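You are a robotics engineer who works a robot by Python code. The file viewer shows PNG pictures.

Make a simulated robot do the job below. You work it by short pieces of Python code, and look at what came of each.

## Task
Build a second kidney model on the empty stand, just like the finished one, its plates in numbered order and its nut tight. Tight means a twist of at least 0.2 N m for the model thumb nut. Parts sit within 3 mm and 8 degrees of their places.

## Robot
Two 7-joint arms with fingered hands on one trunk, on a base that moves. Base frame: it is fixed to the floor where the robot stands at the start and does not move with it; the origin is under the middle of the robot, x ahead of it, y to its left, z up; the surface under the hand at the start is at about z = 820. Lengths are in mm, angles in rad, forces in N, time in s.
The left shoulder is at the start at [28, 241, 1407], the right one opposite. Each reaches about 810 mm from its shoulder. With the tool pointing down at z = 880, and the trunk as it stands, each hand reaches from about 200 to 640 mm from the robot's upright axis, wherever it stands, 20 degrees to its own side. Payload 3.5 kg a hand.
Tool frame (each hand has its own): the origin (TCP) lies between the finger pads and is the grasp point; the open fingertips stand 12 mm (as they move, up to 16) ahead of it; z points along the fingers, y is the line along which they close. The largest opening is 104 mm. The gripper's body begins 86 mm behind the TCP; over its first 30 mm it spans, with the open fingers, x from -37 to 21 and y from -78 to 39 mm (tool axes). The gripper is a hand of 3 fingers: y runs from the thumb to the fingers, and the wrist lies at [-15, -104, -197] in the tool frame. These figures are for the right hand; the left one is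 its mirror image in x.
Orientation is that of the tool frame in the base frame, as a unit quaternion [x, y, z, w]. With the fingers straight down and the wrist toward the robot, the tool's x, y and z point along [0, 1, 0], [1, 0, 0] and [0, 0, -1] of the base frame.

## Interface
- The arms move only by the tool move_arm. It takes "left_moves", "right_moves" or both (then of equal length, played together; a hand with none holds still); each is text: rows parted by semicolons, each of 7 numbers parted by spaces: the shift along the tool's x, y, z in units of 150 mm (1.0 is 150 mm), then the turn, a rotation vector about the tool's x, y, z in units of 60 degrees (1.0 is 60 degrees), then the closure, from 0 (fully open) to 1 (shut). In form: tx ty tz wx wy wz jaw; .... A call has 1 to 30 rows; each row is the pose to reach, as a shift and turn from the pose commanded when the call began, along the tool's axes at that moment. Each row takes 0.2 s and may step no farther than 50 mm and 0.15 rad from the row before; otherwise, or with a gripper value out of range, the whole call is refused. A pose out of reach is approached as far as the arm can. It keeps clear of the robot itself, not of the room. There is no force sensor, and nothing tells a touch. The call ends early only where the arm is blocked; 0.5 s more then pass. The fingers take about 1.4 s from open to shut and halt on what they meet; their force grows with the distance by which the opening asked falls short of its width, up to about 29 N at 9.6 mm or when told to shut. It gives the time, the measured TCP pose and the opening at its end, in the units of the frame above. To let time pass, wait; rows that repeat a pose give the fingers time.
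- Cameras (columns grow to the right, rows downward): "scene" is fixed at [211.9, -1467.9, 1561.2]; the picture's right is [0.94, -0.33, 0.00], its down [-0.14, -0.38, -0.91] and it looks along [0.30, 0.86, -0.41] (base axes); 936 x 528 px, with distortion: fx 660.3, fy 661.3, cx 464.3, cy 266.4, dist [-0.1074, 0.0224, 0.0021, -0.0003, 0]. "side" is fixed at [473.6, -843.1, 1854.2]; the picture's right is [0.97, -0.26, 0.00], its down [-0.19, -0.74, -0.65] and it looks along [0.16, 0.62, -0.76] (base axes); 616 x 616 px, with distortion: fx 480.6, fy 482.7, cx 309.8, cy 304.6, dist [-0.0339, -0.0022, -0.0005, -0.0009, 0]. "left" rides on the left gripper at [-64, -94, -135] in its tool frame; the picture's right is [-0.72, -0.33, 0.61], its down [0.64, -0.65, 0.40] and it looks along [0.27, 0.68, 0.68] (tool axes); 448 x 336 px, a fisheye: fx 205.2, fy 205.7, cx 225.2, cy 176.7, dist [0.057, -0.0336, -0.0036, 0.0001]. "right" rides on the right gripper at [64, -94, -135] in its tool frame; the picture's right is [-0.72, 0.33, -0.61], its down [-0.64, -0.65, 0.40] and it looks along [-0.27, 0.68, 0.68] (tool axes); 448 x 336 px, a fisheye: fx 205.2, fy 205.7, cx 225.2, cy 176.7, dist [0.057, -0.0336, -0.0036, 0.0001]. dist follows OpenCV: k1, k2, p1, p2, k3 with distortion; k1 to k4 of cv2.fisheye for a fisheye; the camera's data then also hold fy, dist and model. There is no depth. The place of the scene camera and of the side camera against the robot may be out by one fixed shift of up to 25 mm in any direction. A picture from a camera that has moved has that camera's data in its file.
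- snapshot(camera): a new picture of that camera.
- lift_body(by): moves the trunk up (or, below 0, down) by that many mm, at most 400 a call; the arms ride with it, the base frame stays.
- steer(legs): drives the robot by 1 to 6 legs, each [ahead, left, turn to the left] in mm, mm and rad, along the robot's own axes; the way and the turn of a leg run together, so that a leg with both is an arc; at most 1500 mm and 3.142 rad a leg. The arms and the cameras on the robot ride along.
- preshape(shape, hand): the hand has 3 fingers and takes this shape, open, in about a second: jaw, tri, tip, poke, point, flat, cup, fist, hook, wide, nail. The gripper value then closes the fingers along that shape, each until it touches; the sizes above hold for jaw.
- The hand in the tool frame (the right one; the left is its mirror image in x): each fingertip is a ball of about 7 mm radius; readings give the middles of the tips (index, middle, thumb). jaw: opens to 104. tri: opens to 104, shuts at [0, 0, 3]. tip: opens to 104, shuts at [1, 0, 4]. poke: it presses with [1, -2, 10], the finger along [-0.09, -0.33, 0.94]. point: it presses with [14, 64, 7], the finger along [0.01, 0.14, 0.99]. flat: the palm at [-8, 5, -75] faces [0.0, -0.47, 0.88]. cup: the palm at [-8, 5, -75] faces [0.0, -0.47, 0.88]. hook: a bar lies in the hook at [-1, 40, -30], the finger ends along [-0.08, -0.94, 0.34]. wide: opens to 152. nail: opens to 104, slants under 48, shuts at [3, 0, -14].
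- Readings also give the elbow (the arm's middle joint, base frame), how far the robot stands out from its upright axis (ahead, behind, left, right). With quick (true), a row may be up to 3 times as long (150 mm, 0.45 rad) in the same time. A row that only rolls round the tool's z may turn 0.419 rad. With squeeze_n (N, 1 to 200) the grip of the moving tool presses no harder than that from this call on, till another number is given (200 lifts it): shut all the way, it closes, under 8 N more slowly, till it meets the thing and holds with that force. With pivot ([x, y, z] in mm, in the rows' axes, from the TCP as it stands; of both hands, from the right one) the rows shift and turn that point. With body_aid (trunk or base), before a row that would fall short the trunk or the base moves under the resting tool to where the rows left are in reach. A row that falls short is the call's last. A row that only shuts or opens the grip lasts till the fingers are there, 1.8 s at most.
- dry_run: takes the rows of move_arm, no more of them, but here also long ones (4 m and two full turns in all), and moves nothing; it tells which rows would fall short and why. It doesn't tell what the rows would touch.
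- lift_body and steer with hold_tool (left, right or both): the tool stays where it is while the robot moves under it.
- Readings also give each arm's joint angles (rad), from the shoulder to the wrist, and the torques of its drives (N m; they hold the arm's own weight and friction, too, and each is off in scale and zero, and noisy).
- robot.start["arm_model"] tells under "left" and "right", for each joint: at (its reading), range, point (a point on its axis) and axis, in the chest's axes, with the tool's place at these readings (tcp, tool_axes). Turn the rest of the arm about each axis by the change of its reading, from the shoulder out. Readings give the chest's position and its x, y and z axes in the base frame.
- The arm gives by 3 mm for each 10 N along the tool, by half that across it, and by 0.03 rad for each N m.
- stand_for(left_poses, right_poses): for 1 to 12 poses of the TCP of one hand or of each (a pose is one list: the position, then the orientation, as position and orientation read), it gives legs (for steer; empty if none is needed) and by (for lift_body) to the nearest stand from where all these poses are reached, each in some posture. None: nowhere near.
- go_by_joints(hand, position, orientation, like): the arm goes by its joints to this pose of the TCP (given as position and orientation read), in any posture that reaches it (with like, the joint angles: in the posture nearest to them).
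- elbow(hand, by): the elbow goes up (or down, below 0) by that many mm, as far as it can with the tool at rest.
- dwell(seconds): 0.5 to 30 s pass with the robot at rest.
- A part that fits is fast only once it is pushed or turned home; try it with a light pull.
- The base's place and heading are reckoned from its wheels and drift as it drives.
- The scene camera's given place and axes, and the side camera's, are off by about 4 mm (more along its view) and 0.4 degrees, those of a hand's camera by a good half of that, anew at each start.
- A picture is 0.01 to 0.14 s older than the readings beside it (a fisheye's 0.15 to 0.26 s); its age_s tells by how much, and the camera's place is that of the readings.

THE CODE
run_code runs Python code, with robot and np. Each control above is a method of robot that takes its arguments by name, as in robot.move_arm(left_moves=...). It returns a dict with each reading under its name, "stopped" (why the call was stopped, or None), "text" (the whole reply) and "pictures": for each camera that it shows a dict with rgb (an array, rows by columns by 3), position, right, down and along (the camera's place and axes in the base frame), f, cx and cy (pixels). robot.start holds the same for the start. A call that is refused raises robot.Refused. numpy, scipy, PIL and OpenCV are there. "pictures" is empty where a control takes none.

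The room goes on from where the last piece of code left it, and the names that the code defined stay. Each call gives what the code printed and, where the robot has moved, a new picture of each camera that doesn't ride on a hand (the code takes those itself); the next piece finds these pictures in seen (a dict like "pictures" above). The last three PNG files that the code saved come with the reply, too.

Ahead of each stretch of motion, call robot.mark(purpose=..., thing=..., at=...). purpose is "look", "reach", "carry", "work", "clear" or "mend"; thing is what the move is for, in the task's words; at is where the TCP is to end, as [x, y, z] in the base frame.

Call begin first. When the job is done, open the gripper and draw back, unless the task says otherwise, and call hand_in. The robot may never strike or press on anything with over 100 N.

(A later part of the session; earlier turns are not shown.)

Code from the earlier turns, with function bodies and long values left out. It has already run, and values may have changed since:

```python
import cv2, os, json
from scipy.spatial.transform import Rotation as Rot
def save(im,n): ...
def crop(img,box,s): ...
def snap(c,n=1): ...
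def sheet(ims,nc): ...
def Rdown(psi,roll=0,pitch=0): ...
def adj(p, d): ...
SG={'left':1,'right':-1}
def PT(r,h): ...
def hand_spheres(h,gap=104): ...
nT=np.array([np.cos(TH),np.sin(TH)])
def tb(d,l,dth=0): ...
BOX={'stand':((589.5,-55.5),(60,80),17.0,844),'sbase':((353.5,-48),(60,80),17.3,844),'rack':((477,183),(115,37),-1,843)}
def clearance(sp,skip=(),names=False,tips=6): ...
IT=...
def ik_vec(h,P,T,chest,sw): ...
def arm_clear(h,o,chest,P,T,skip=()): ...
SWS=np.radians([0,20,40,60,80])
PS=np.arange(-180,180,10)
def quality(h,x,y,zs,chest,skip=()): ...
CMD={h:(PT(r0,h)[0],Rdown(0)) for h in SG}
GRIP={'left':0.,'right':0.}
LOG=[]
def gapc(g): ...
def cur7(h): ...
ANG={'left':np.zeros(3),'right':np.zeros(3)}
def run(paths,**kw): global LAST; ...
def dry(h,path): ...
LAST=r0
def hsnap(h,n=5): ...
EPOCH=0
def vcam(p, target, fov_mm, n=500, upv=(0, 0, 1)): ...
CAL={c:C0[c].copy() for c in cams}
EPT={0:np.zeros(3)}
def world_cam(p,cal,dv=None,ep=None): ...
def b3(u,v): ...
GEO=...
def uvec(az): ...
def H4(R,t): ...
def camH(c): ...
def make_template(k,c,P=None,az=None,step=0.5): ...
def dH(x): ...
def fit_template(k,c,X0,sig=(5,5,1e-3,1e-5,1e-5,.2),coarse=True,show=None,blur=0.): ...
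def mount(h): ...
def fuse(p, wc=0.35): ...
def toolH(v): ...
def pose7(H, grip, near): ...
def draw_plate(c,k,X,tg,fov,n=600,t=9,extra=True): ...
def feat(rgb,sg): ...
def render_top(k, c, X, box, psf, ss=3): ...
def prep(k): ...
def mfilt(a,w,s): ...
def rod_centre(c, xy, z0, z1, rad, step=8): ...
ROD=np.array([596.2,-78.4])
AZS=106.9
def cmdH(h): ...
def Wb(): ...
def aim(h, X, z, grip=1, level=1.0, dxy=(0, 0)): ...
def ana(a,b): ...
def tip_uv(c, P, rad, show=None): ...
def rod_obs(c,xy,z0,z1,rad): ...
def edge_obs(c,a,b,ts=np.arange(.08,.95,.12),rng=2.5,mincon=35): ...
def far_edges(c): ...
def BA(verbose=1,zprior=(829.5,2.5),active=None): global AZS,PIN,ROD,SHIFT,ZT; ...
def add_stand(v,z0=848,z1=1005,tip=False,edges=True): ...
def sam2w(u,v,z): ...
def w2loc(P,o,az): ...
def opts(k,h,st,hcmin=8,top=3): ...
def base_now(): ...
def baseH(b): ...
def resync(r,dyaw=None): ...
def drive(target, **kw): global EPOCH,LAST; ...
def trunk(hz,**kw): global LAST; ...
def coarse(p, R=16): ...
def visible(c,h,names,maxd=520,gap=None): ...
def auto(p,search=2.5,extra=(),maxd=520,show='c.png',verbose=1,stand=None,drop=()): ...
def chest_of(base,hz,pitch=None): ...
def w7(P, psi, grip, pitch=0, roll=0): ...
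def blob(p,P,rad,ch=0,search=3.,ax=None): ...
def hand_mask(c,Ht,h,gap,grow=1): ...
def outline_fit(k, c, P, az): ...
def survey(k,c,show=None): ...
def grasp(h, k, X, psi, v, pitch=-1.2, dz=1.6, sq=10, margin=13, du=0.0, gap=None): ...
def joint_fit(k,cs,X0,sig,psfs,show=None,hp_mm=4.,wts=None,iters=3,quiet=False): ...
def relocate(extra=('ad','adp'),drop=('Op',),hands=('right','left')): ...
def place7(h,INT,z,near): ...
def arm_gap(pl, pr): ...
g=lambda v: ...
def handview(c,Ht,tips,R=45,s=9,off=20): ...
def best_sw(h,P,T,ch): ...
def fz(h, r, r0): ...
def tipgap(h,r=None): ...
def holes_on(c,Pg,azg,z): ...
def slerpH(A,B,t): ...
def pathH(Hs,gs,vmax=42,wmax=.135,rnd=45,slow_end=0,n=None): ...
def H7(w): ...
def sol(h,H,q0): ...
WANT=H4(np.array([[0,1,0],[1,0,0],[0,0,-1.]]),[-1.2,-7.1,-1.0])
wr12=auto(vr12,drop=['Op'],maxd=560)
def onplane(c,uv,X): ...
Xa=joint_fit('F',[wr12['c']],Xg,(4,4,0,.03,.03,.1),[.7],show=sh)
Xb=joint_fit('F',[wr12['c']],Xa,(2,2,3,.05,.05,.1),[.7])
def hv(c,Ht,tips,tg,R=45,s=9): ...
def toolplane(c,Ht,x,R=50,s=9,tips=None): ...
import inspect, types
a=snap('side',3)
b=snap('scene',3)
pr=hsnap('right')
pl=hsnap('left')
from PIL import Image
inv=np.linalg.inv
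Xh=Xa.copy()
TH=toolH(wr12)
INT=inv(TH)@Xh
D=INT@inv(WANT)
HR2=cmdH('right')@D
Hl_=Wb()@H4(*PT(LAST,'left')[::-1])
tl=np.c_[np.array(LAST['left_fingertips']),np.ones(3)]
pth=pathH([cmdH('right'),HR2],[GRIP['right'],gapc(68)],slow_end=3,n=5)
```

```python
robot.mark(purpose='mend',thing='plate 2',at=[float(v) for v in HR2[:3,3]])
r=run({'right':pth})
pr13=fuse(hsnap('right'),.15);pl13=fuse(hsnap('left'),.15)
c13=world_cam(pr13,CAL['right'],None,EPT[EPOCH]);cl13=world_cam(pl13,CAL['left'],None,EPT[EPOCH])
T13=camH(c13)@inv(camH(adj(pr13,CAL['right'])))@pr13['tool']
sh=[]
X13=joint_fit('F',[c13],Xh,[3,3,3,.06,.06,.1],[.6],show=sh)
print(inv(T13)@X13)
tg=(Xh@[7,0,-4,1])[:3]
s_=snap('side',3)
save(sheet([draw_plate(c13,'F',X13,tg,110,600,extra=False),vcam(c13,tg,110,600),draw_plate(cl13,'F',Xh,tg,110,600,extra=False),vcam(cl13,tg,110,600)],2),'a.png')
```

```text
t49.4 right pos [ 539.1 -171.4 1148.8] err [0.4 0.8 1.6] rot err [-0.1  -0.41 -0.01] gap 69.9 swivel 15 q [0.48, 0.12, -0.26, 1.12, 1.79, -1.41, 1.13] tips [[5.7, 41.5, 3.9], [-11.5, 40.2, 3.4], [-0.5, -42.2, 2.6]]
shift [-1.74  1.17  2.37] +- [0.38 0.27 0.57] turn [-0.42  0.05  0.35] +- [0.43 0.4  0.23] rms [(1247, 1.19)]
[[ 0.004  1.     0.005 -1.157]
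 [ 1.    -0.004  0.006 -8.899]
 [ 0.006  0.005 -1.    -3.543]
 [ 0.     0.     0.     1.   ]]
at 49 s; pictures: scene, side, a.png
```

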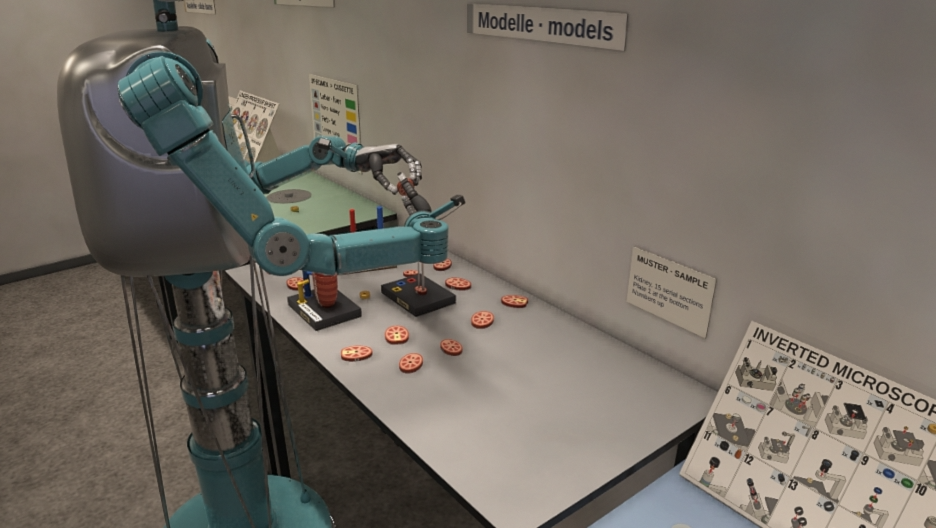

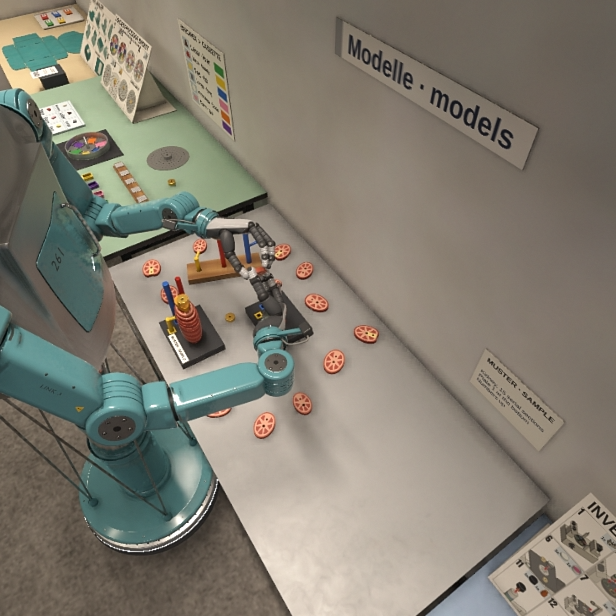

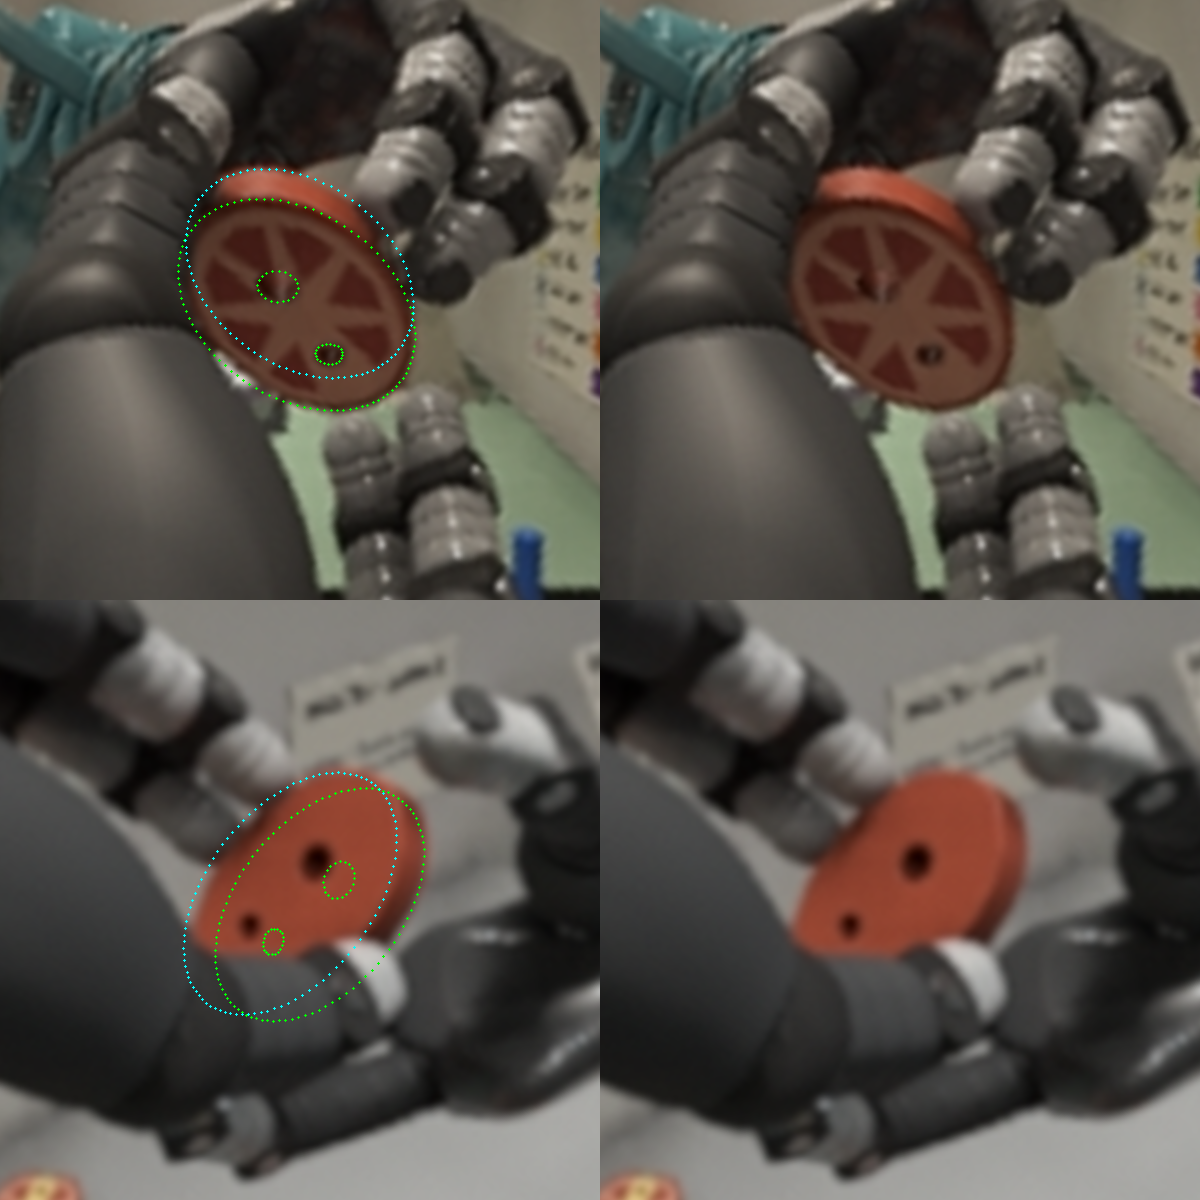

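```python
w=cur7('right');w[6]=1
r=run({'right':w[None]},squeeze_n=7)
print(tipgap('right'),tipgap('left'),LAST['left_fingertips'])
pr14=fuse(hsnap('right'),.15);pl14=fuse(hsnap('left'),.15)
c14=world_cam(pr14,CAL['right'],None,EPT[EPOCH]);cl14=world_cam(pl14,CAL['left'],None,EPT[EPOCH])
s_=snap('side',3);s2=snap('scene',3)
save(sheet([vcam(c14,tg,110,600),vcam(cl14,tg,110,600),vcam(adj(s_,CAL['side']),tg,110,600),vcam(adj(s2,CAL['scene']),tg,110,600)],2),'a.png')
```

```text
t50.9 right pos [ 539.  -171.3 1148.5] err [0.3 0.9 1.3] rot err [-0.1  -0.41 -0.01] gap 46.6 swivel 15 q [0.48, 0.12, -0.26, 1.11, 1.79, -1.41, 1.13] tips [[5.6, 29.8, 3.8], [-10.8, 28.2, 4.2], [-0.2, -33.3, 2.8]]
48.3 32.2 [[-5.0, 18.4, 4.7], [11.3, 18.1, 4.4], [-0.2, -28.0, 2.7]]
at 51 s; pictures: scene, side, a.png
```

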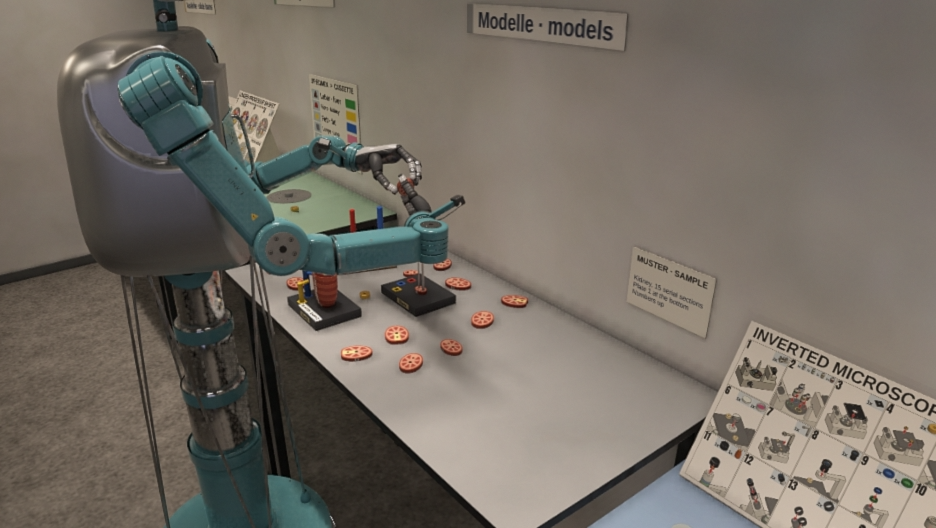

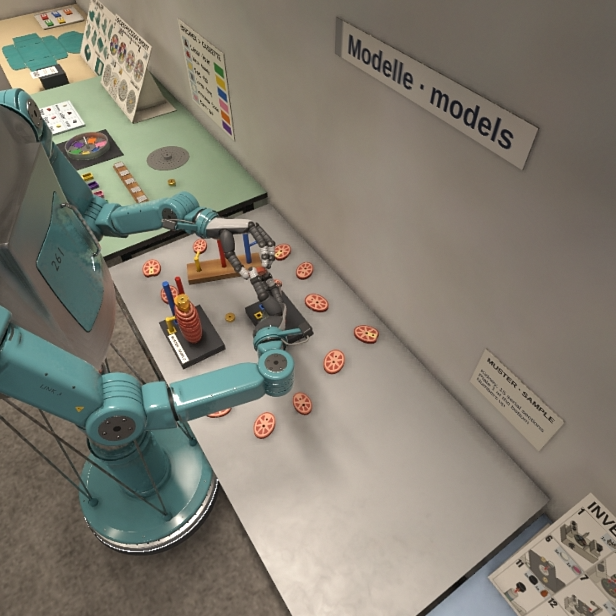

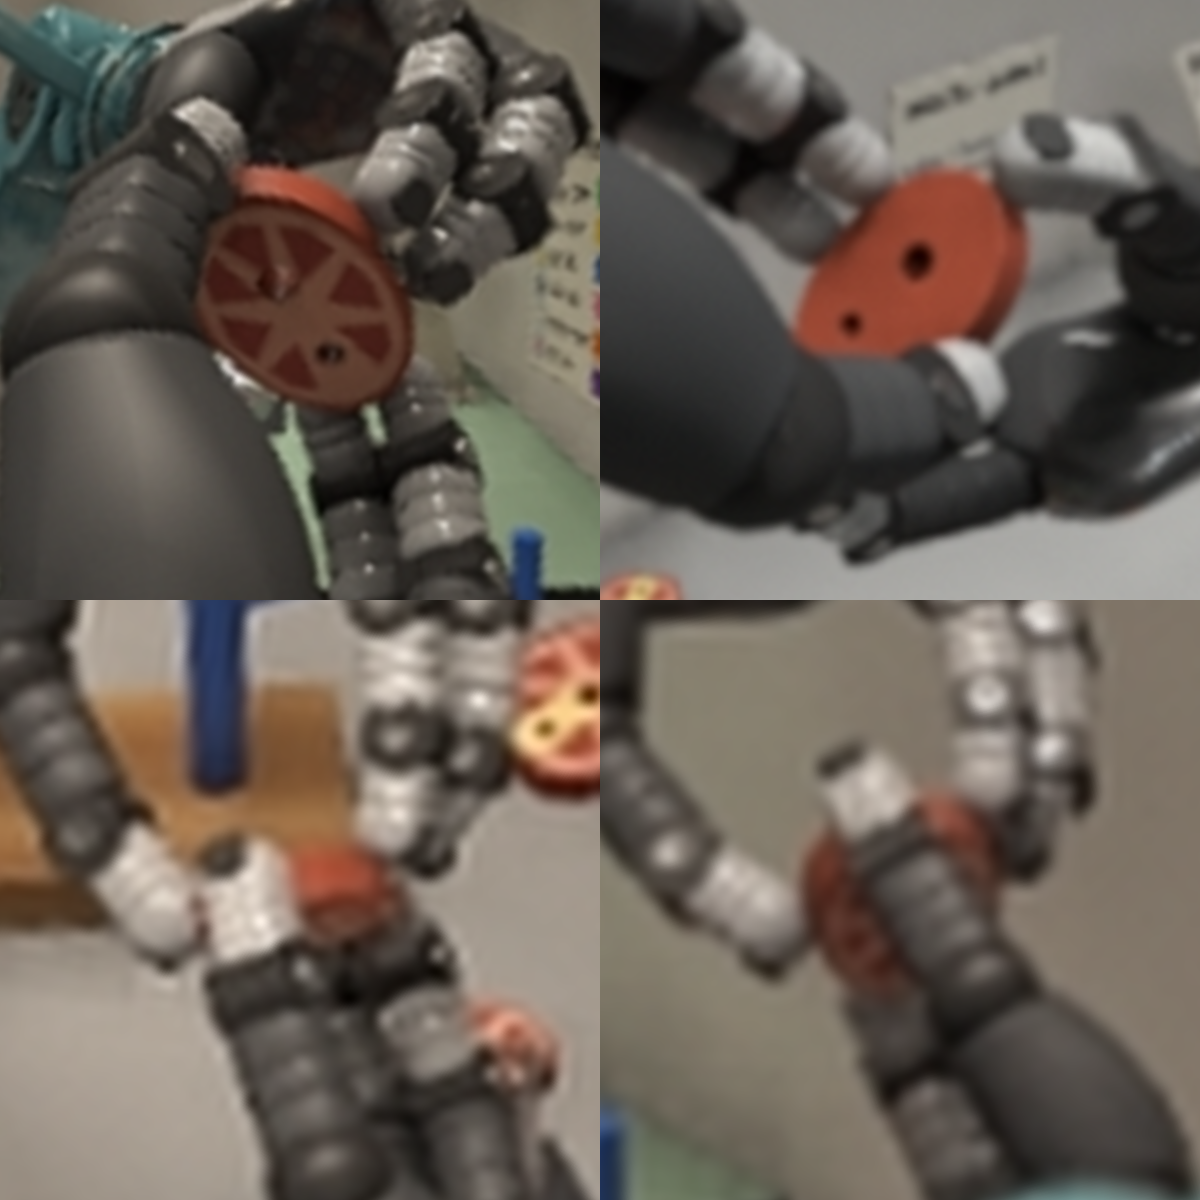

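```python
print(IT);print(PS)
def rng_(Q,thr=.6):
    ok=PS[Q>thr];
    if len(ok)==0: return '-'
    segs=np.split(ok,np.where(np.diff(ok)>10)[0]+1);return ' '.join('%d..%d'%(s[0],s[-1]) for s in segs)
for hz in (1407,1370):
  for l in (-80,-160,-240):
    for dg in (-22,-10,0,10,20):
        ch=chest_of(tb(35,l,dg),hz)
        print(hz,l,dg,'rod R',rng_(quality('right',*ROD,[941,1030],ch,skip=('rod','pin'))),'| rod L',rng_(quality('left',*ROD,[941,1030],ch,skip=('rod','pin'))),'| M L',rng_(quality('left',*IT['M'][:2],[833,1000],ch)),'| J R',rng_(quality('right',*IT['J'][:2],[833,1000],ch)))
```

```text
{'L': (385, -182, 108, 26), 'F': (634.6, 372.2, 13.5, 39), 'M': (413, 302, -103.6, 44), 'J': (np.float64(488.6913466635831), np.float64(-350.4469293749926), np.float64(53.77938256017772), 48), 'N': (np.float64(305.3157787413088), np.float64(118.94441298605159), np.float64(100.06167246110346), 50), 'K': (np.float64(390.09752766161785), np.float64(-272.81764680644517), np.float64(169.52842376168852), 51), 'A': (np.float64(809.5478225156437), np.float64(-156.59964140951013), np.float64(-34.756786672322555), 53), 'E': (np.float64(656.0398260134061), np.float64(211.59748008967796), np.float64(-140.84737386495908), 53), 'O': (260.5, 242, -97, 53), 'I': (np.float64(491.3390717809446), np.float64(-223.05610785030376), np.float64(-99.25469114488519), 54), 'C': (np.float64(709.5664306785562), np.float64(-18.160591336551942), np.float64(128.51198212809126), 54), 'B': (np.float64(697.183664816734), np.float64(-221.98572767006408), np.float64(54.15566749531996), 52), 'D': (np.float64(710.3089712310539), np.float64(119.38422576846389), np.float64(-127.47175611962321), 48), 'H': (np.float64(592.4305341992609), np.float64(-321.72580420978386), np.float64(102.64863012249684), 43), 'G':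 (np.float64(599.4093965658358), np.float64(87.46788026380948), np.float64(-16.23801145268714), 33), 'ad': (503.6, 332, -90, 35)}
[-180 -170 -160 -150 -140 -130 -120 -110 -100  -90  -80  -70  -60  -50  -40  -30  -20  -10    0   10   20   30   40   50   60   70   80   90  100  110  120
  130  140  150  160  170]
Traceback (most recent call last):
  File "code83", line 10, in <module>
    ch=chest_of(tb(35,l,dg),hz)
  File "code52", line 4, in chest_of
    return np.array([x,y,hz])+Rz(th)@np.array([350*np.sin(pitch),0,0]),Rz(th)@Ry(pitch)
                              ~~^^^^
  File "code12", line 6, in Rz
    def Rz(a): return Rot.from_euler('z',a).as_matrix()
                      ~~~~~~~~~~~~~~^^^^^^^
ValueError: Expected `angles` parameter to have shape (N, 1), got (4, 4).
at 51 s; pictures: none, as the robot has not moved
```

```python
TH=float(np.arctan2(nT[1],nT[0]));print(np.degrees(TH))
import dis
def gl(code):
    s={i.argval for i in dis.get_instructions(code) if i.opname in('LOAD_GLOBAL','STORE_GLOBAL')}
    for c in code.co_consts:
        if isinstance(c,types.CodeType): s|=gl(c)
    return s
used=set()
for n,f in list(globals().items()):
    if isinstance(f,types.FunctionType) and f.__globals__ is globals(): used|=gl(f.__code__)
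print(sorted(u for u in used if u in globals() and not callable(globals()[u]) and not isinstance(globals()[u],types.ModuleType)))
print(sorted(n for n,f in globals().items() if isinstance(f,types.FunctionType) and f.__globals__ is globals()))
for hz in (1407,1370):
  for l_ in (-80,-160,-240):
    for dg in (-22,-10,0,10,20):
        ch=chest_of(tb(35,l_,dg),hz)
        print(hz,l_,dg,'rod R',rng_(quality('right',*ROD,[941,1030],ch,skip=('rod','pin'))),'| rod L',rng_(quality('left',*ROD,[941,1030],ch,skip=('rod','pin'))),'| M L',rng_(quality('left',*IT['M'][:2],[833,1000],ch)),'| J R',rng_(quality('right',*IT['J'][:2],[833,1000],ch)))
```

```text
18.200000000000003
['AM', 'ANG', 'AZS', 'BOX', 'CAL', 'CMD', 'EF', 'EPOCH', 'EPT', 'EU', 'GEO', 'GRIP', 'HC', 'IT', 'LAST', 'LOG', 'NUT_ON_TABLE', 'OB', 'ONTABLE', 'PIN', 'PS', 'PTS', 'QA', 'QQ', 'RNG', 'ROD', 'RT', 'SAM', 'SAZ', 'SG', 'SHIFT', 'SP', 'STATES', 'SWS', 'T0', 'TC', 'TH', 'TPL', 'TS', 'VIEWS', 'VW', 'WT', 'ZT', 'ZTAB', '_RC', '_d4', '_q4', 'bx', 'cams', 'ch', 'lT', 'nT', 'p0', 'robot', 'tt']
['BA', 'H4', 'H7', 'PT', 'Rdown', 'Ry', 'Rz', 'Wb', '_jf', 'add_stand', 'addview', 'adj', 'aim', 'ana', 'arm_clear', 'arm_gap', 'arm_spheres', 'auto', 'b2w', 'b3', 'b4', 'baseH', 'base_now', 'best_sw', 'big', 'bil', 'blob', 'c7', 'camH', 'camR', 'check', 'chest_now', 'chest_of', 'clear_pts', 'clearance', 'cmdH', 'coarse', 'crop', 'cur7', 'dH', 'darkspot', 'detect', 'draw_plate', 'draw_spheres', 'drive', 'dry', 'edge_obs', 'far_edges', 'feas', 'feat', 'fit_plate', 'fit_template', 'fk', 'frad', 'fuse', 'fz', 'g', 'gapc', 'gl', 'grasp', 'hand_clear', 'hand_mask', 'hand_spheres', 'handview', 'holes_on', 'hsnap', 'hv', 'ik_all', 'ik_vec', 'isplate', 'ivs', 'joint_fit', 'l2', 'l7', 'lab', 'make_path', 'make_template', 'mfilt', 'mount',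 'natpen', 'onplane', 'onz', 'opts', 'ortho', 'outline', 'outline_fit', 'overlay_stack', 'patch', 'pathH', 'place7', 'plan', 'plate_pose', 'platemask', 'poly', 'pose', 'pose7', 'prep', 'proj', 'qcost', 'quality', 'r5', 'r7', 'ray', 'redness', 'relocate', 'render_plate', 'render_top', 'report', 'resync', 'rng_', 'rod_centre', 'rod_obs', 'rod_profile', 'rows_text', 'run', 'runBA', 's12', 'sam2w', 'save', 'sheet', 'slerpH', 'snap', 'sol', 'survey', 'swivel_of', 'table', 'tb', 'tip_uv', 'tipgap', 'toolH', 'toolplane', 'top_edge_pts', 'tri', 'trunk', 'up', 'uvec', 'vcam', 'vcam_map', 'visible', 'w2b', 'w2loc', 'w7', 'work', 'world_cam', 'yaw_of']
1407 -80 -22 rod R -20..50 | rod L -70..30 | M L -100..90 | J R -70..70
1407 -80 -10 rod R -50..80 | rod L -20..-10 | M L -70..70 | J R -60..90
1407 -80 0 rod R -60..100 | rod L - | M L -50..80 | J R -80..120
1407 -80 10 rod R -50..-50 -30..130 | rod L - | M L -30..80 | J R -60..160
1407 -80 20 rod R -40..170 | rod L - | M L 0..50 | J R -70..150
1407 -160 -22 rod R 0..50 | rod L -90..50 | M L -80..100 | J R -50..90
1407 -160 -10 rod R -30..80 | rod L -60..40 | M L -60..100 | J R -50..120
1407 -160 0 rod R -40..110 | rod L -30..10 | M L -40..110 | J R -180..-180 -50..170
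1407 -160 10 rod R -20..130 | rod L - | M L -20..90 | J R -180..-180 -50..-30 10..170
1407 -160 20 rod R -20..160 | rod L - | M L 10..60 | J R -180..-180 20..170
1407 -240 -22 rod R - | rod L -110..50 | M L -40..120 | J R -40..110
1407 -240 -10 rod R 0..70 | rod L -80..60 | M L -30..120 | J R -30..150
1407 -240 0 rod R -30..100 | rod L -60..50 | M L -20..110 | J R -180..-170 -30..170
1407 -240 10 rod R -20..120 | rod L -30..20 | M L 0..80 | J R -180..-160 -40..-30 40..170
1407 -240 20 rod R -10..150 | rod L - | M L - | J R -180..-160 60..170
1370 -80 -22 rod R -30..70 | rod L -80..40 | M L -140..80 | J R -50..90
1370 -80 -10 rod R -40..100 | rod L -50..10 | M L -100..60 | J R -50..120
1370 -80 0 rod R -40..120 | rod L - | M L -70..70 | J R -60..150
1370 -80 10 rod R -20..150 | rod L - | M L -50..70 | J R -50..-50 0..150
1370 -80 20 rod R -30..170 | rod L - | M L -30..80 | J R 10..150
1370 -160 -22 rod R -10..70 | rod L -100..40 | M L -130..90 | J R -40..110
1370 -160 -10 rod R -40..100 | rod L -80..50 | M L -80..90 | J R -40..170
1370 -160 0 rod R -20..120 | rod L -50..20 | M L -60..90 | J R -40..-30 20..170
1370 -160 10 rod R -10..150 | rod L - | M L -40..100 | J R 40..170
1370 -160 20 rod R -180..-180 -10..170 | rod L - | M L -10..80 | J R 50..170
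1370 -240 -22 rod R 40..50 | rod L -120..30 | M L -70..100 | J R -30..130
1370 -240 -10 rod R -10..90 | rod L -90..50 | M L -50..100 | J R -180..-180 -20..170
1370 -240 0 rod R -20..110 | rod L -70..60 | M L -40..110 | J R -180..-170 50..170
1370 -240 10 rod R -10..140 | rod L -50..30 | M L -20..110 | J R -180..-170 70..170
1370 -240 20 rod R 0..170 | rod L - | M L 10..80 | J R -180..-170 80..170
at 51 s; pictures: none, as the robot has not moved
```

```python
def rel(k,h,ch_,thr=.6):
    return rng_(quality(h,*IT[k][:2],[833,1000],ch_),thr)
for hz in (1350,1320,1290):
  for l_ in (-130,-170,-210):
    for dg in (-16,-10,-4):
        ch_=chest_of(tb(35,l_,dg),hz)
        print(hz,l_,dg,'rod R',rng_(quality('right',*ROD,[941,1040],ch_,skip=('rod','pin'))),'| rod L',rng_(quality('left',*ROD,[941,1040],ch_,skip=('rod','pin'))),'| M L',rel('M','left',ch_),'| J R',rel('J','right',ch_),'| N L',rel('N','left',ch_),'| K R',rel('K','right',ch_))
```

```text
1350 -130 -16 rod R -40..90 | rod L -90..40 | M L -130..80 | J R -40..150 | N L -180..-80 | K R -180..-180 60..170
1350 -130 -10 rod R -30..100 | rod L -70..40 | M L -110..80 | J R -30..160 | N L -170..-70 | K R -180..-180 70..170
1350 -130 -4 rod R -20..120 | rod L -60..20 | M L -90..80 | J R -30..-30 10..160 | N L -170..-60 | K R -180..-170 80..170
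1350 -170 -16 rod R -30..90 | rod L -100..40 | M L -120..80 | J R -30..160 | N L -170..-80 | K R -180..-170 70..170
1350 -170 -10 rod R -30..100 | rod L -80..40 | M L -90..80 | J R -30..160 | N L -170..-70 | K R -180..-170 80..170
1350 -170 -4 rod R -20..120 | rod L -70..40 | M L -80..90 | J R 30..170 | N L -160..-50 | K R -180..-160 90..170
1350 -210 -16 rod R -10..90 | rod L -110..30 | M L -90..90 | J R -20..170 | N L -160..-70 | K R -180..-170 70..170
1350 -210 -10 rod R -30..100 | rod L -90..40 | M L -80..90 | J R -20..170 | N L -160..-60 | K R -180..-160 80..170
1350 -210 -4 rod R -20..110 | rod L -80..50 | M L -60..90 | J R 40..170 | N L -160..-50 | K R -180..-160 100..170
1320 -130 -16 rod R -30..100 | rod L -100..30 | M L -120..60 | J R -30..150 | N L -170..-100 | K R -180..-180 70..170
1320 -130 -10 rod R -20..110 | rod L -80..40 | M L -120..70 | J R 10..150 | N L -170..-80 | K R -180..-180 80..170
1320 -130 -4 rod R -10..130 | rod L -70..20 | M L -110..70 | J R 30..160 | N L -170..-70 | K R -180..-180 100..170
1320 -170 -16 rod R -30..100 | rod L -110..30 | M L -120..70 | J R -20..160 | N L -170..-90 | K R -180..-180 80..170
1320 -170 -10 rod R -20..110 | rod L -90..30 | M L -120..70 | J R 30..160 | N L -160..-80 | K R -180..-170 90..170
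1320 -170 -4 rod R -10..130 | rod L -80..40 | M L -90..70 | J R 40..160 | N L -160..-70 | K R -180..-170 110..170
1320 -210 -16 rod R -10..90 | rod L -120..30 | M L -110..80 | J R -10..160 | N L -160..-80 | K R -180..-170 80..170
1320 -210 -10 rod R -20..110 | rod L -100..30 | M L -100..80 | J R 40..170 | N L -150..-70 | K R -180..-170 100..170
1320 -210 -4 rod R -10..120 | rod L -90..40 | M L -80..80 | J R 60..170 | N L -150..-60 | K R -180..-160 110..170
1290 -130 -16 rod R -20..110 | rod L -100..20 | M L -120..10 | J R -10..150 | N L -170..-120 | K R 80..170
1290 -130 -10 rod R -10..120 | rod L -90..30 | M L -120..50 | J R 30..150 | N L -170..-90 | K R -180..-180 90..170
1290 -130 -4 rod R -10..140 | rod L -80..30 | M L -120..50 | J R 40..150 | N L -160..-80 | K R -180..-180 110..170
1290 -170 -16 rod R -20..100 | rod L -120..20 | M L -110..50 | J R 20..150 | N L -160..-120 | K R -180..-180 90..170
1290 -170 -10 rod R -10..120 | rod L -100..30 | M L -110..60 | J R 40..160 | N L -160..-90 | K R -180..-180 100..170
1290 -170 -4 rod R 0..130 | rod L -90..30 | M L -110..60 | J R 50..160 | N L -160..-80 | K R -180..-170 120..170
1290 -210 -16 rod R -10..100 | rod L -130..20 | M L -110..60 | J R 40..160 | N L -150..-110 | K R -180..-170 90..170
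1290 -210 -10 rod R -10..120 | rod L -110..20 | M L -110..70 | J R 50..160 | N L -150..-80 | K R -180..-170 110..170
1290 -210 -4 rod R 0..130 | rod L -100..30 | M L -100..70 | J R 70..170 | N L -150..-70 | K R -180..-160 120..170
at 51 s; pictures: none, as the robot has not moved
```

```python
print(SWS,BOX)
def qual(h,xy,yaws,zs,chest,skip=()):
    T=np.array([Rdown(y) for y in yaws]);Q=np.full(len(yaws),9.)
    for z in zs:
        P=np.tile([xy[0],xy[1],z],(len(yaws),1)).astype(float);o=ik_vec(h,P,T,chest,SWS);cl,ct=arm_clear(h,o,chest,P,T,skip)
        q=np.minimum(np.minimum(o['mar']/0.2,cl/30),np.minimum(ct/25,((576-o['d'])/16)[:,None]));q=np.minimum(q,1.2)-np.array([0,0,0,.2,.5])
        Q=np.minimum(Q,q.max(1))
    return Q
def hclear(h,xy,yaw,gap,z=833,skip=()):
    hs=hand_spheres(h,gap);return clearance(np.c_[np.array([xy[0],xy[1],z])+hs[:,:3]@Rdown(yaw).T,hs[:,3]],skip,True)
ORDER='FMJNKAEOICBDHG'
CEN={k:np.array(IT[k][:2],float)+GEO[k][2]*uvec(IT[k][2])[:2] for k in ORDER};CEN['ad']=np.array([501,335.])
wrap=lambda a:(np.asarray(a)+180)%360-180
GS=np.array([0,90,180,-90.])
for k in list(ORDER[1:])+['ad']:
    for h in SG:
        print(k,h[0],[(int(wrap(IT[k][2]+g_)),int(wrap(AZS+g_)),*[int(x) if not isinstance(x,str) else x for x in hclear(h,CEN[k],IT[k][2]+g_,(GEO.get(k,(45,35))[int(g_%180!=0)]+18))]) for g_ in GS])
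```

```text
[0.    0.349 0.698 1.047 1.396] {'stand': ((589.5, -55.5), (60, 80), 17.0, 844), 'sbase': ((353.5, -48), (60, 80), 17.3, 844), 'rack': ((477, 183), (115, 37), -1, 843)}
M l [(-103, 107, 15, 'rack'), (-13, -162, 50, 'rack'), (76, -72, -5, 'red'), (166, 17, 29, 'red')]
M r [(-103, 107, 16, 'rack'), (-13, -162, 45, 'rack'), (76, -72, 19, 'rack'), (166, 17, 0, 'red')]
J l [(53, 107, 65, 'table'), (143, -162, 65, 'table'), (-126, -72, 65, 'table'), (-36, 17, 65, 'table')]
J r [(53, 107, 65, 'table'), (143, -162, 65, 'table'), (-126, -72, 65, 'table'), (-36, 17, 65, 'table')]
N l [(100, 107, -20, 'sblue'), (-169, -162, 16, 'rack'), (-79, -72, 30, 'sbase'), (10, 17, 8, 'rack')]
N r [(100, 107, -20, 'sred'), (-169, -162, 16, 'rack'), (-79, -72, 31, 'sbase'), (10, 17, 10, 'rack')]
K l [(169, 107, 65, 'table'), (-100, -162, 39, 'sample'), (-10, -72, 65, 'table'), (79, 17, 65, 'table')]
K r [(169, 107, 65, 'table'), (-100, -162, 31, 'snut'), (-10, -72, 65, 'table'), (79, 17, 65, 'table')]
A l [(-34, 107, 5, 'wall'), (55, -162, 3, 'wall'), (145, -72, -72, 'wall'), (-124, 17, -86, 'wall')]
A r [(-34, 107, 9, 'wall'), (55, -162, 0, 'wall'), (145, -72, -69, 'wall'), (-124, 17, -79, 'wall')]
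E l [(-140, 107, -64, 'wall'), (-50, -162, 33, 'blue'), (39, -72, -14, 'blue'), (129, 17, -25, 'wall')]
E r [(-140, 107, -54, 'wall'), (-50, -162, 29, 'blue2'), (39, -72, -10, 'blue'), (129, 17, -13, 'wall')]
O l [(-97, 107, 33, 'table2'), (-7, -162, 44, 'rack'), (83, -72, 27, 'table2'), (173, 17, 49, 'rack')]
O r [(-97, 107, 36, 'table2'), (-7, -162, 44, 'rack'), (83, -72, 29, 'table2'), (173, 17, 48, 'rack')]
I l [(-99, 107, 32, 'rod'), (-9, -162, 54, 'snut'), (80, -72, 43, 'stand'), (170, 17, 65, 'table')]
I r [(-99, 107, 37, 'rod'), (-9, -162, 32, 'sample'), (80, -72, 39, 'stand'), (170, 17, 65, 'table')]
C l [(128, 107, -3, 'wall'), (-141, -162, -44, 'wall'), (-51, -72, 35, 'stand'), (38, 17, -24, 'rod')]
C r [(128, 107, 8, 'wall'), (-141, -162, -34, 'wall'), (-51, -72, 35, 'stand'), (38, 17, -9, 'rod')]
B l [(54, 107, 64, 'stand'), (144, -162, 52, 'wall'), (-125, -72, 36, 'wall'), (-35, 17, 17, 'rod')]
B r [(54, 107, 65, 'table'), (144, -162, 52, 'stand'), (-125, -72, 44, 'wall'), (-35, 17, 35, 'rod')]
D l [(-127, 107, -76, 'wall'), (-37, -162, 24, 'wall'), (52, -72, 12, 'wall'), (142, 17, -57, 'wall')]
D r [(-127, 107, -66, 'wall'), (-37, -162, 14, 'blue'), (52, -72, 9, 'wall'), (142, 17, -52, 'wall')]
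H l [(102, 107, 65, 'table'), (-167, -162, 65, 'table'), (-77, -72, 65, 'table'), (12, 17, 65, 'table')]
H r [(102, 107, 65, 'table'), (-167, -162, 65, 'table'), (-77, -72, 65, 'table'), (12, 17, 65, 'table')]
G l [(-16, 107, 9, 'blue'), (73, -162, 11, 'pin'), (163, -72, 31, 'stand'), (-106, 17, -6, 'blue')]
G r [(-16, 107, -10, 'blue'), (73, -162, -1, 'pin'), (163, -72, 27, 'rack'), (-106, 17, 8, 'stand')]
ad l [(-90, 107, 22, 'table2'), (0, -162, 54, 'table2'), (90, -72, 3, 'red'), (-180, 17, 50, 'table2')]
ad r [(-90, 107, 24, 'table2'), (0, -162, 49, 'table2'), (90, -72, 11, 'blue'), (-180, 17, 41, 'wall')]
at 51 s; pictures: none, as the robot has not moved
```

```python
for i,(cm,r_) in enumerate(LOG):
    for h in SG:
        if r_[h+'_position'][2]<900 or (h=='left' and r_[h+'_finger_gap']<45):
            print(i,'t',r_['time_s'],h[0],'cmd',cm[h][0].round(1),pose7(H4(cm[h][1],cm[h][0]),0,0)[3:6].round(1),'read',r_[h+'_position'],pose7(H4(*PT(r_,h)[::-1]),0,0)[3:6].round(1),'gap',r_[h+'_finger_gap'],tipgap(h,r_),r_[h+'_fingertips'])
```

```text
1 t 3.5 r cmd [ 383.2 -175.6  852. ] [16.1  0.   0. ] read [382.9, -174.9, 850.6] [15.8 -0.1  0.1] gap 43.5 45.2 [[6.2, 29.0, 4.5], [-9.9, 29.3, 4.1], [-0.2, -30.1, 2.6]]
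2 t 4.6 r cmd [ 382.8 -176.2  832.3] [16.   0.  -1.5] read [383.3, -174.8, 831.4] [15.9  0.4 -1.4] gap 39.7 39.8 [[5.5, 27.0, 4.1], [-10.5, 26.5, 4.3], [0.9, -27.0, 2.7]]
3 t 5.9 r cmd [ 382.8 -176.2  832.3] [16.   0.  -1.5] read [383.3, -176.4, 832.9] [15.9  0.4 -1.3] gap 16.1 22.8 [[5.6, 16.0, 5.2], [-11.0, 16.3, 4.8], [-0.3, -20.6, 4.6]]
11 t 24.9 l cmd [636.9 373.  853. ] [-60.1   0.   -1.2] read [635.7, 372.7, 851.9] [-60.1  -0.   -1.1] gap 56.5 56.7 [[-5.7, 35.3, 3.5], [10.7, 34.5, 3.9], [0.4, -35.8, 2.5]]
12 t 26.0 l cmd [638.9 373.6 833.7] [-60.2   0.   -1.2] read [639.1, 372.6, 832.1] [-60.1  -0.   -1.1] gap 56.5 56.7 [[-5.7, 35.3, 3.5], [10.7, 34.5, 3.9], [0.4, -35.8, 2.5]]
13 t 27.5 l cmd [638.9 373.6 833.7] [-60.2   0.   -1.2] read [639.0, 372.9, 832.1] [-60.1   0.1  -1.1] gap 32.2 33.2 [[-5.8, 21.5, 3.9], [11.0, 21.8, 3.6], [-0.4, -25.5, 3.4]]
14 t 28.9 l cmd [583.9 348.6 893.7] [-60.2   0.   -1.2] read [582.8, 349.7, 894.0] [-60.    0.3  -1.1] gap 31.3 32.3 [[-5.8, 21.5, 3.9], [11.0, 20.3, 4.1], [-1.3, -25.4, 2.6]]
15 t 36.5 l cmd [ 596.2  -68.6 1065.8] [29.3 -0.6 -2. ] read [596.7, -69.3, 1063.5] [29.6 -0.6 -2.6] gap 0.0 -0.3 [[-6.0, 5.4, 4.6], [11.6, 5.1, 5.2], [-0.1, -8.4, 3.8]]
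16 t 39.4 l cmd [597.   17.4 879. ] [-14.1   0.   -1.2] read [597.9, 18.0, 877.9] [-14.1   0.4  -1.5] gap 52.9 55.8 [[-6.2, 33.9, 3.7], [10.5, 34.7, 4.1], [0.1, -35.5, 3.0]]
17 t 40.5 l cmd [595.3  16.7 854.2] [-13.5   0.   -1.2] read [598.2, 16.0, 856.5] [-13.6   0.1  -1.9] gap 48.6 50.5 [[-5.7, 30.8, 4.1], [10.5, 30.8, 4.3], [-0.5, -33.7, 3.1]]
18 t 41.1 l cmd [595.3  16.7 855.4] [-13.5   0.   -1.2] read [597.4, 15.3, 857.4] [-13.6   0.1  -1.5] gap 40.7 42.2 [[-5.6, 24.8, 4.0], [11.2, 25.1, 4.8], [0.7, -31.3, 3.7]]
19 t 42.4 l cmd [595.3  16.7 857.2] [-13.5   0.   -1.2] read [596.0, 16.3, 857.3] [-13.5   0.3  -1.7] gap 27.6 33.0 [[-5.9, 17.2, 3.6], [11.3, 18.1, 4.4], [0.4, -29.3, 3.6]]
20 t 43.7 l cmd [595.3  16.7 882.2] [-13.5   0.   -1.2] read [597.3, 17.3, 881.7] [-13.6   0.4  -1.9] gap 27.2 31.6 [[-5.9, 17.2, 3.6], [11.3, 18.1, 4.4], [-0.2, -28.0, 2.7]]
21 t 48.0 l cmd [ 541.3 -163.2 1160. ] [-32.9 -48.6 -40.9] read [538.3, -163.8, 1158.4] [-33.2 -48.5 -41.4] gap 29.0 32.2 [[-5.0, 18.4, 4.7], [11.3, 18.1, 4.4], [-0.2, -28.0, 2.7]]
22 t 49.4 l cmd [ 541.3 -163.2 1160. ] [-32.9 -48.6 -40.9] read [538.4, -163.8, 1158.5] [-33.3 -48.5 -41.4] gap 28.4 32.2 [[-5.0, 18.4, 4.7], [11.3, 18.1, 4.4], [-0.2, -28.0, 2.7]]
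23 t 50.9 l cmd [ 541.3 -163.2 1160. ] [-32.9 -48.6 -40.9] read [538.3, -163.9, 1158.6] [-33.3 -48.5 -41.4] gap 28.4 32.2 [[-5.0, 18.4, 4.7], [11.3, 18.1, 4.4], [-0.2, -28.0, 2.7]]
at 51 s; pictures: none, as the robot has not moved
```

```python
print(CAL)
pr15=fuse(hsnap('right',15),.15);pl15=fuse(hsnap('left',15),.15)
c15=world_cam(pr15,CAL['right'],None,EPT[EPOCH]);cl15=world_cam(pl15,CAL['left'],None,EPT[EPOCH])
Tr_=Wb()@pr15['tool'];Tl_=Wb()@pl15['tool']
tipsR=(Tr_@np.c_[np.array(LAST['right_fingertips']),np.ones(3)].T).T[:,:3];tipsL=(Tl_@np.c_[np.array(LAST['left_fingertips']),np.ones(3)].T).T[:,:3]
def vview(c,tg,fov,n,upv=(0,0,1),gam=.7):
    im=vcam(c,tg,fov,n,upv);return (255*(im/255.)**gam).astype(np.uint8)
def vproj(c,tg,fov,n,upv,P):
    a=np.asarray(tg)-c['position'];d=np.linalg.norm(a);a=a/d;r=np.cross(a,upv);r/=np.linalg.norm(r);dn=np.cross(a,r);q=np.atleast_2d(P)-c['position'];f=n*d/fov
    return np.c_[q@r/(q@a),q@dn/(q@a)]*f+n/2,f/(q@a)
ims=[]
for c_,up_ in((c15,-Tr_[:3,2]),(cl15,-Tl_[:3,2])):
    im=vview(c_,tg,90,800,up_);im0=im.copy()
    for P_,col in((tipsR,(0,255,0)),(tipsL,(0,255,255))):
        uv,s=vproj(c_,tg,90,800,up_,P_)
        for u_,s1 in zip(uv,s): cv2.circle(im,(int(u_[0]),int(u_[1])),int(7*s1),col,1)
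    ims+=[im0,im]
save(sheet(ims,2),'a.png')
```

```text
{'scene': array([ -8.176, -26.079,  10.626,  -0.002,   0.002,  -0.004]), 'side': array([ -8.729, -25.617,  12.714,  -0.001,   0.001,   0.   ]), 'left': array([ 2.489, -1.416,  4.377, -0.001,  0.002, -0.001]), 'right': array([ 0.074,  0.863, -0.031, -0.004, -0.   ,  0.002])}
at 51 s; pictures: a.png
```

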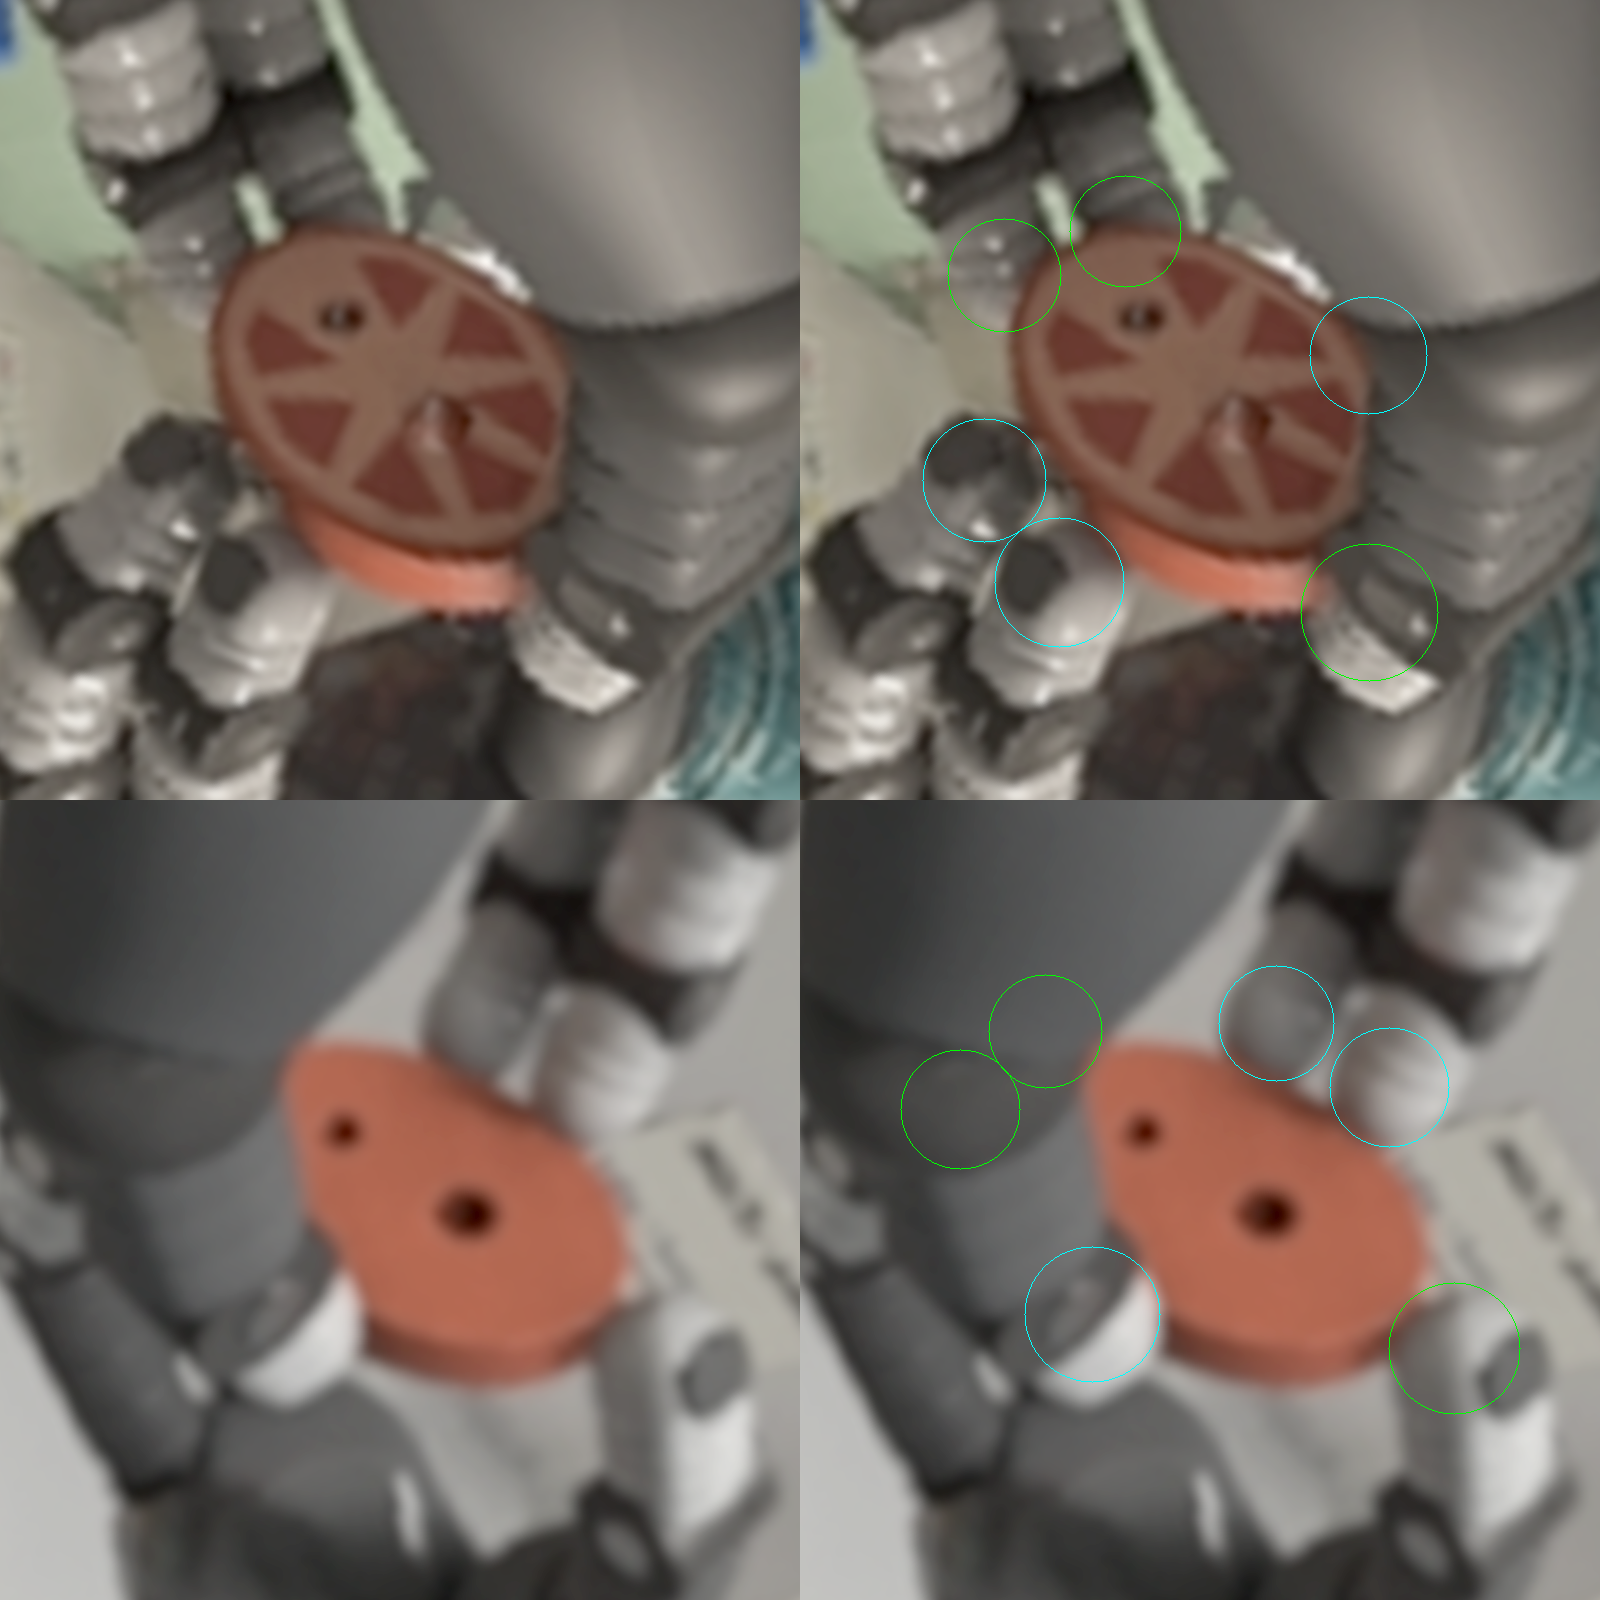

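```python
for y_ in (56,60,64,68,72,76): print(y_,[hclear('left',CEN['M'],y_,76,z) for z in (833,850)])
def pq(k,h,pick,ch_):
    a=qual(h,CEN[k],[pick],[833,1000],ch_)[0];b=qual(h,ROD,[pick+AZS-IT[k][2]],[941,1040],ch_,skip=('rod','pin'))[0];return a,b
res=[]
for hz in (1407,1380,1360,1345,1330,1315):
  for l_ in (-150,-180,-210,-240):
    for dg in (-14,-11,-8,-5,-2,2):
        ch_=chest_of(tb(35,l_,dg),hz)
        f_=qual('right',ROD,[AZS],[941,1040],ch_,skip=('rod','pin'))[0];m_=pq('M','left',64,ch_);j_=max(pq('J','right',54,ch_),pq('J','right',44,ch_),pq('J','right',-36,ch_),key=min);n_=max(pq('N','left',-80,ch_),pq('N','left',-72,ch_),key=min);k_=max(pq('K','right',170,ch_),pq('K','right',162,ch_),pq('K','right',80,ch_),key=min)
        res.append((min(f_,*m_,*j_,*n_,*k_),hz,l_,dg,np.round([f_,*m_,*j_,*n_,*k_],2)))
res.sort(key=lambda x:-x[0])
for x in res[:12]: print(x)
```

```text
56 [(np.float64(27.095601104262563), 'rack'), (np.float64(29.926786941385323), 'rack')]
60 [(np.float64(25.4577315613127), 'rack'), (np.float64(27.3686166594064), 'red')]
64 [(np.float64(18.796349453262955), 'red'), (np.float64(19.276399227890487), 'red')]
68 [(np.float64(10.705257122531009), 'red'), (np.float64(11.275154371781106), 'red')]
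72 [(np.float64(2.7811441326810353), 'red'), (np.float64(3.478556723439759), 'red')]
76 [(np.float64(-4.774506038013591), 'red'), (np.float64(-3.8890142208751683), 'red')]
(np.float64(1.0), 1330, -210, -8, array([1.2 , 1.2 , 1.2 , 1.11, 1.2 , 1.  , 1.2 , 1.  , 1.2 ]))
(np.float64(0.9956300063756913), 1345, -210, -5, array([1.2, 1.2, 1. , 1.1, 1.2, 1.2, 1.2, 1. , 1.2]))
(np.float64(0.9338945008932797), 1330, -240, -8, array([0.99, 1.2 , 1.2 , 0.93, 0.96, 1.05, 1.2 , 1.  , 1.2 ]))
(np.float64(0.9183018464642623), 1345, -240, -5, array([1.2 , 1.2 , 1.2 , 0.92, 1.2 , 1.2 , 1.2 , 1.  , 1.19]))
(np.float64(0.9154626583418568), 1315, -210, -8, array([1.2 , 1.11, 1.2 , 0.94, 1.2 , 0.92, 1.2 , 1.  , 1.2 ]))
(np.float64(0.9132794376545261), 1330, -210, -5, array([1.2 , 1.2 , 1.2 , 0.91, 1.2 , 1.17, 1.2 , 1.  , 1.2 ]))
(np.float64(0.898716573615749), 1345, -180, -8, array([1.09, 1.2 , 1.05, 1.2 , 1.2 , 1.2 , 1.2 , 0.9 , 1.2 ]))
(np.float64(0.8633072158822108), 1315, -210, -11, array([1.04, 1.08, 1.2 , 1.15, 1.01, 0.86, 1.2 , 0.95, 1.2 ]))
(np.float64(0.8507482794327714), 1345, -210, -8, array([0.85, 1.2 , 1.2 , 1.02, 1.2 , 1.17, 1.2 , 1.  , 1.2 ]))
(np.float64(0.8296730892068429), 1330, -180, -8, array([1.2 , 1.2 , 1.2 , 1.2 , 1.2 , 1.04, 1.2 , 0.83, 1.2 ]))
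(np.float64(0.8095364945959718), 1315, -180, -5, array([1.2 , 1.  , 1.2 , 0.99, 1.2 , 1.06, 1.2 , 0.81, 1.2 ]))
(np.float64(0.7892918511005647), 1330, -180, -5, array([1.2 , 1.2 , 0.79, 1.16, 1.2 , 1.2 , 1.2 , 0.87, 1.2 ]))
at 51 s; pictures: none, as the robot has not moved
```

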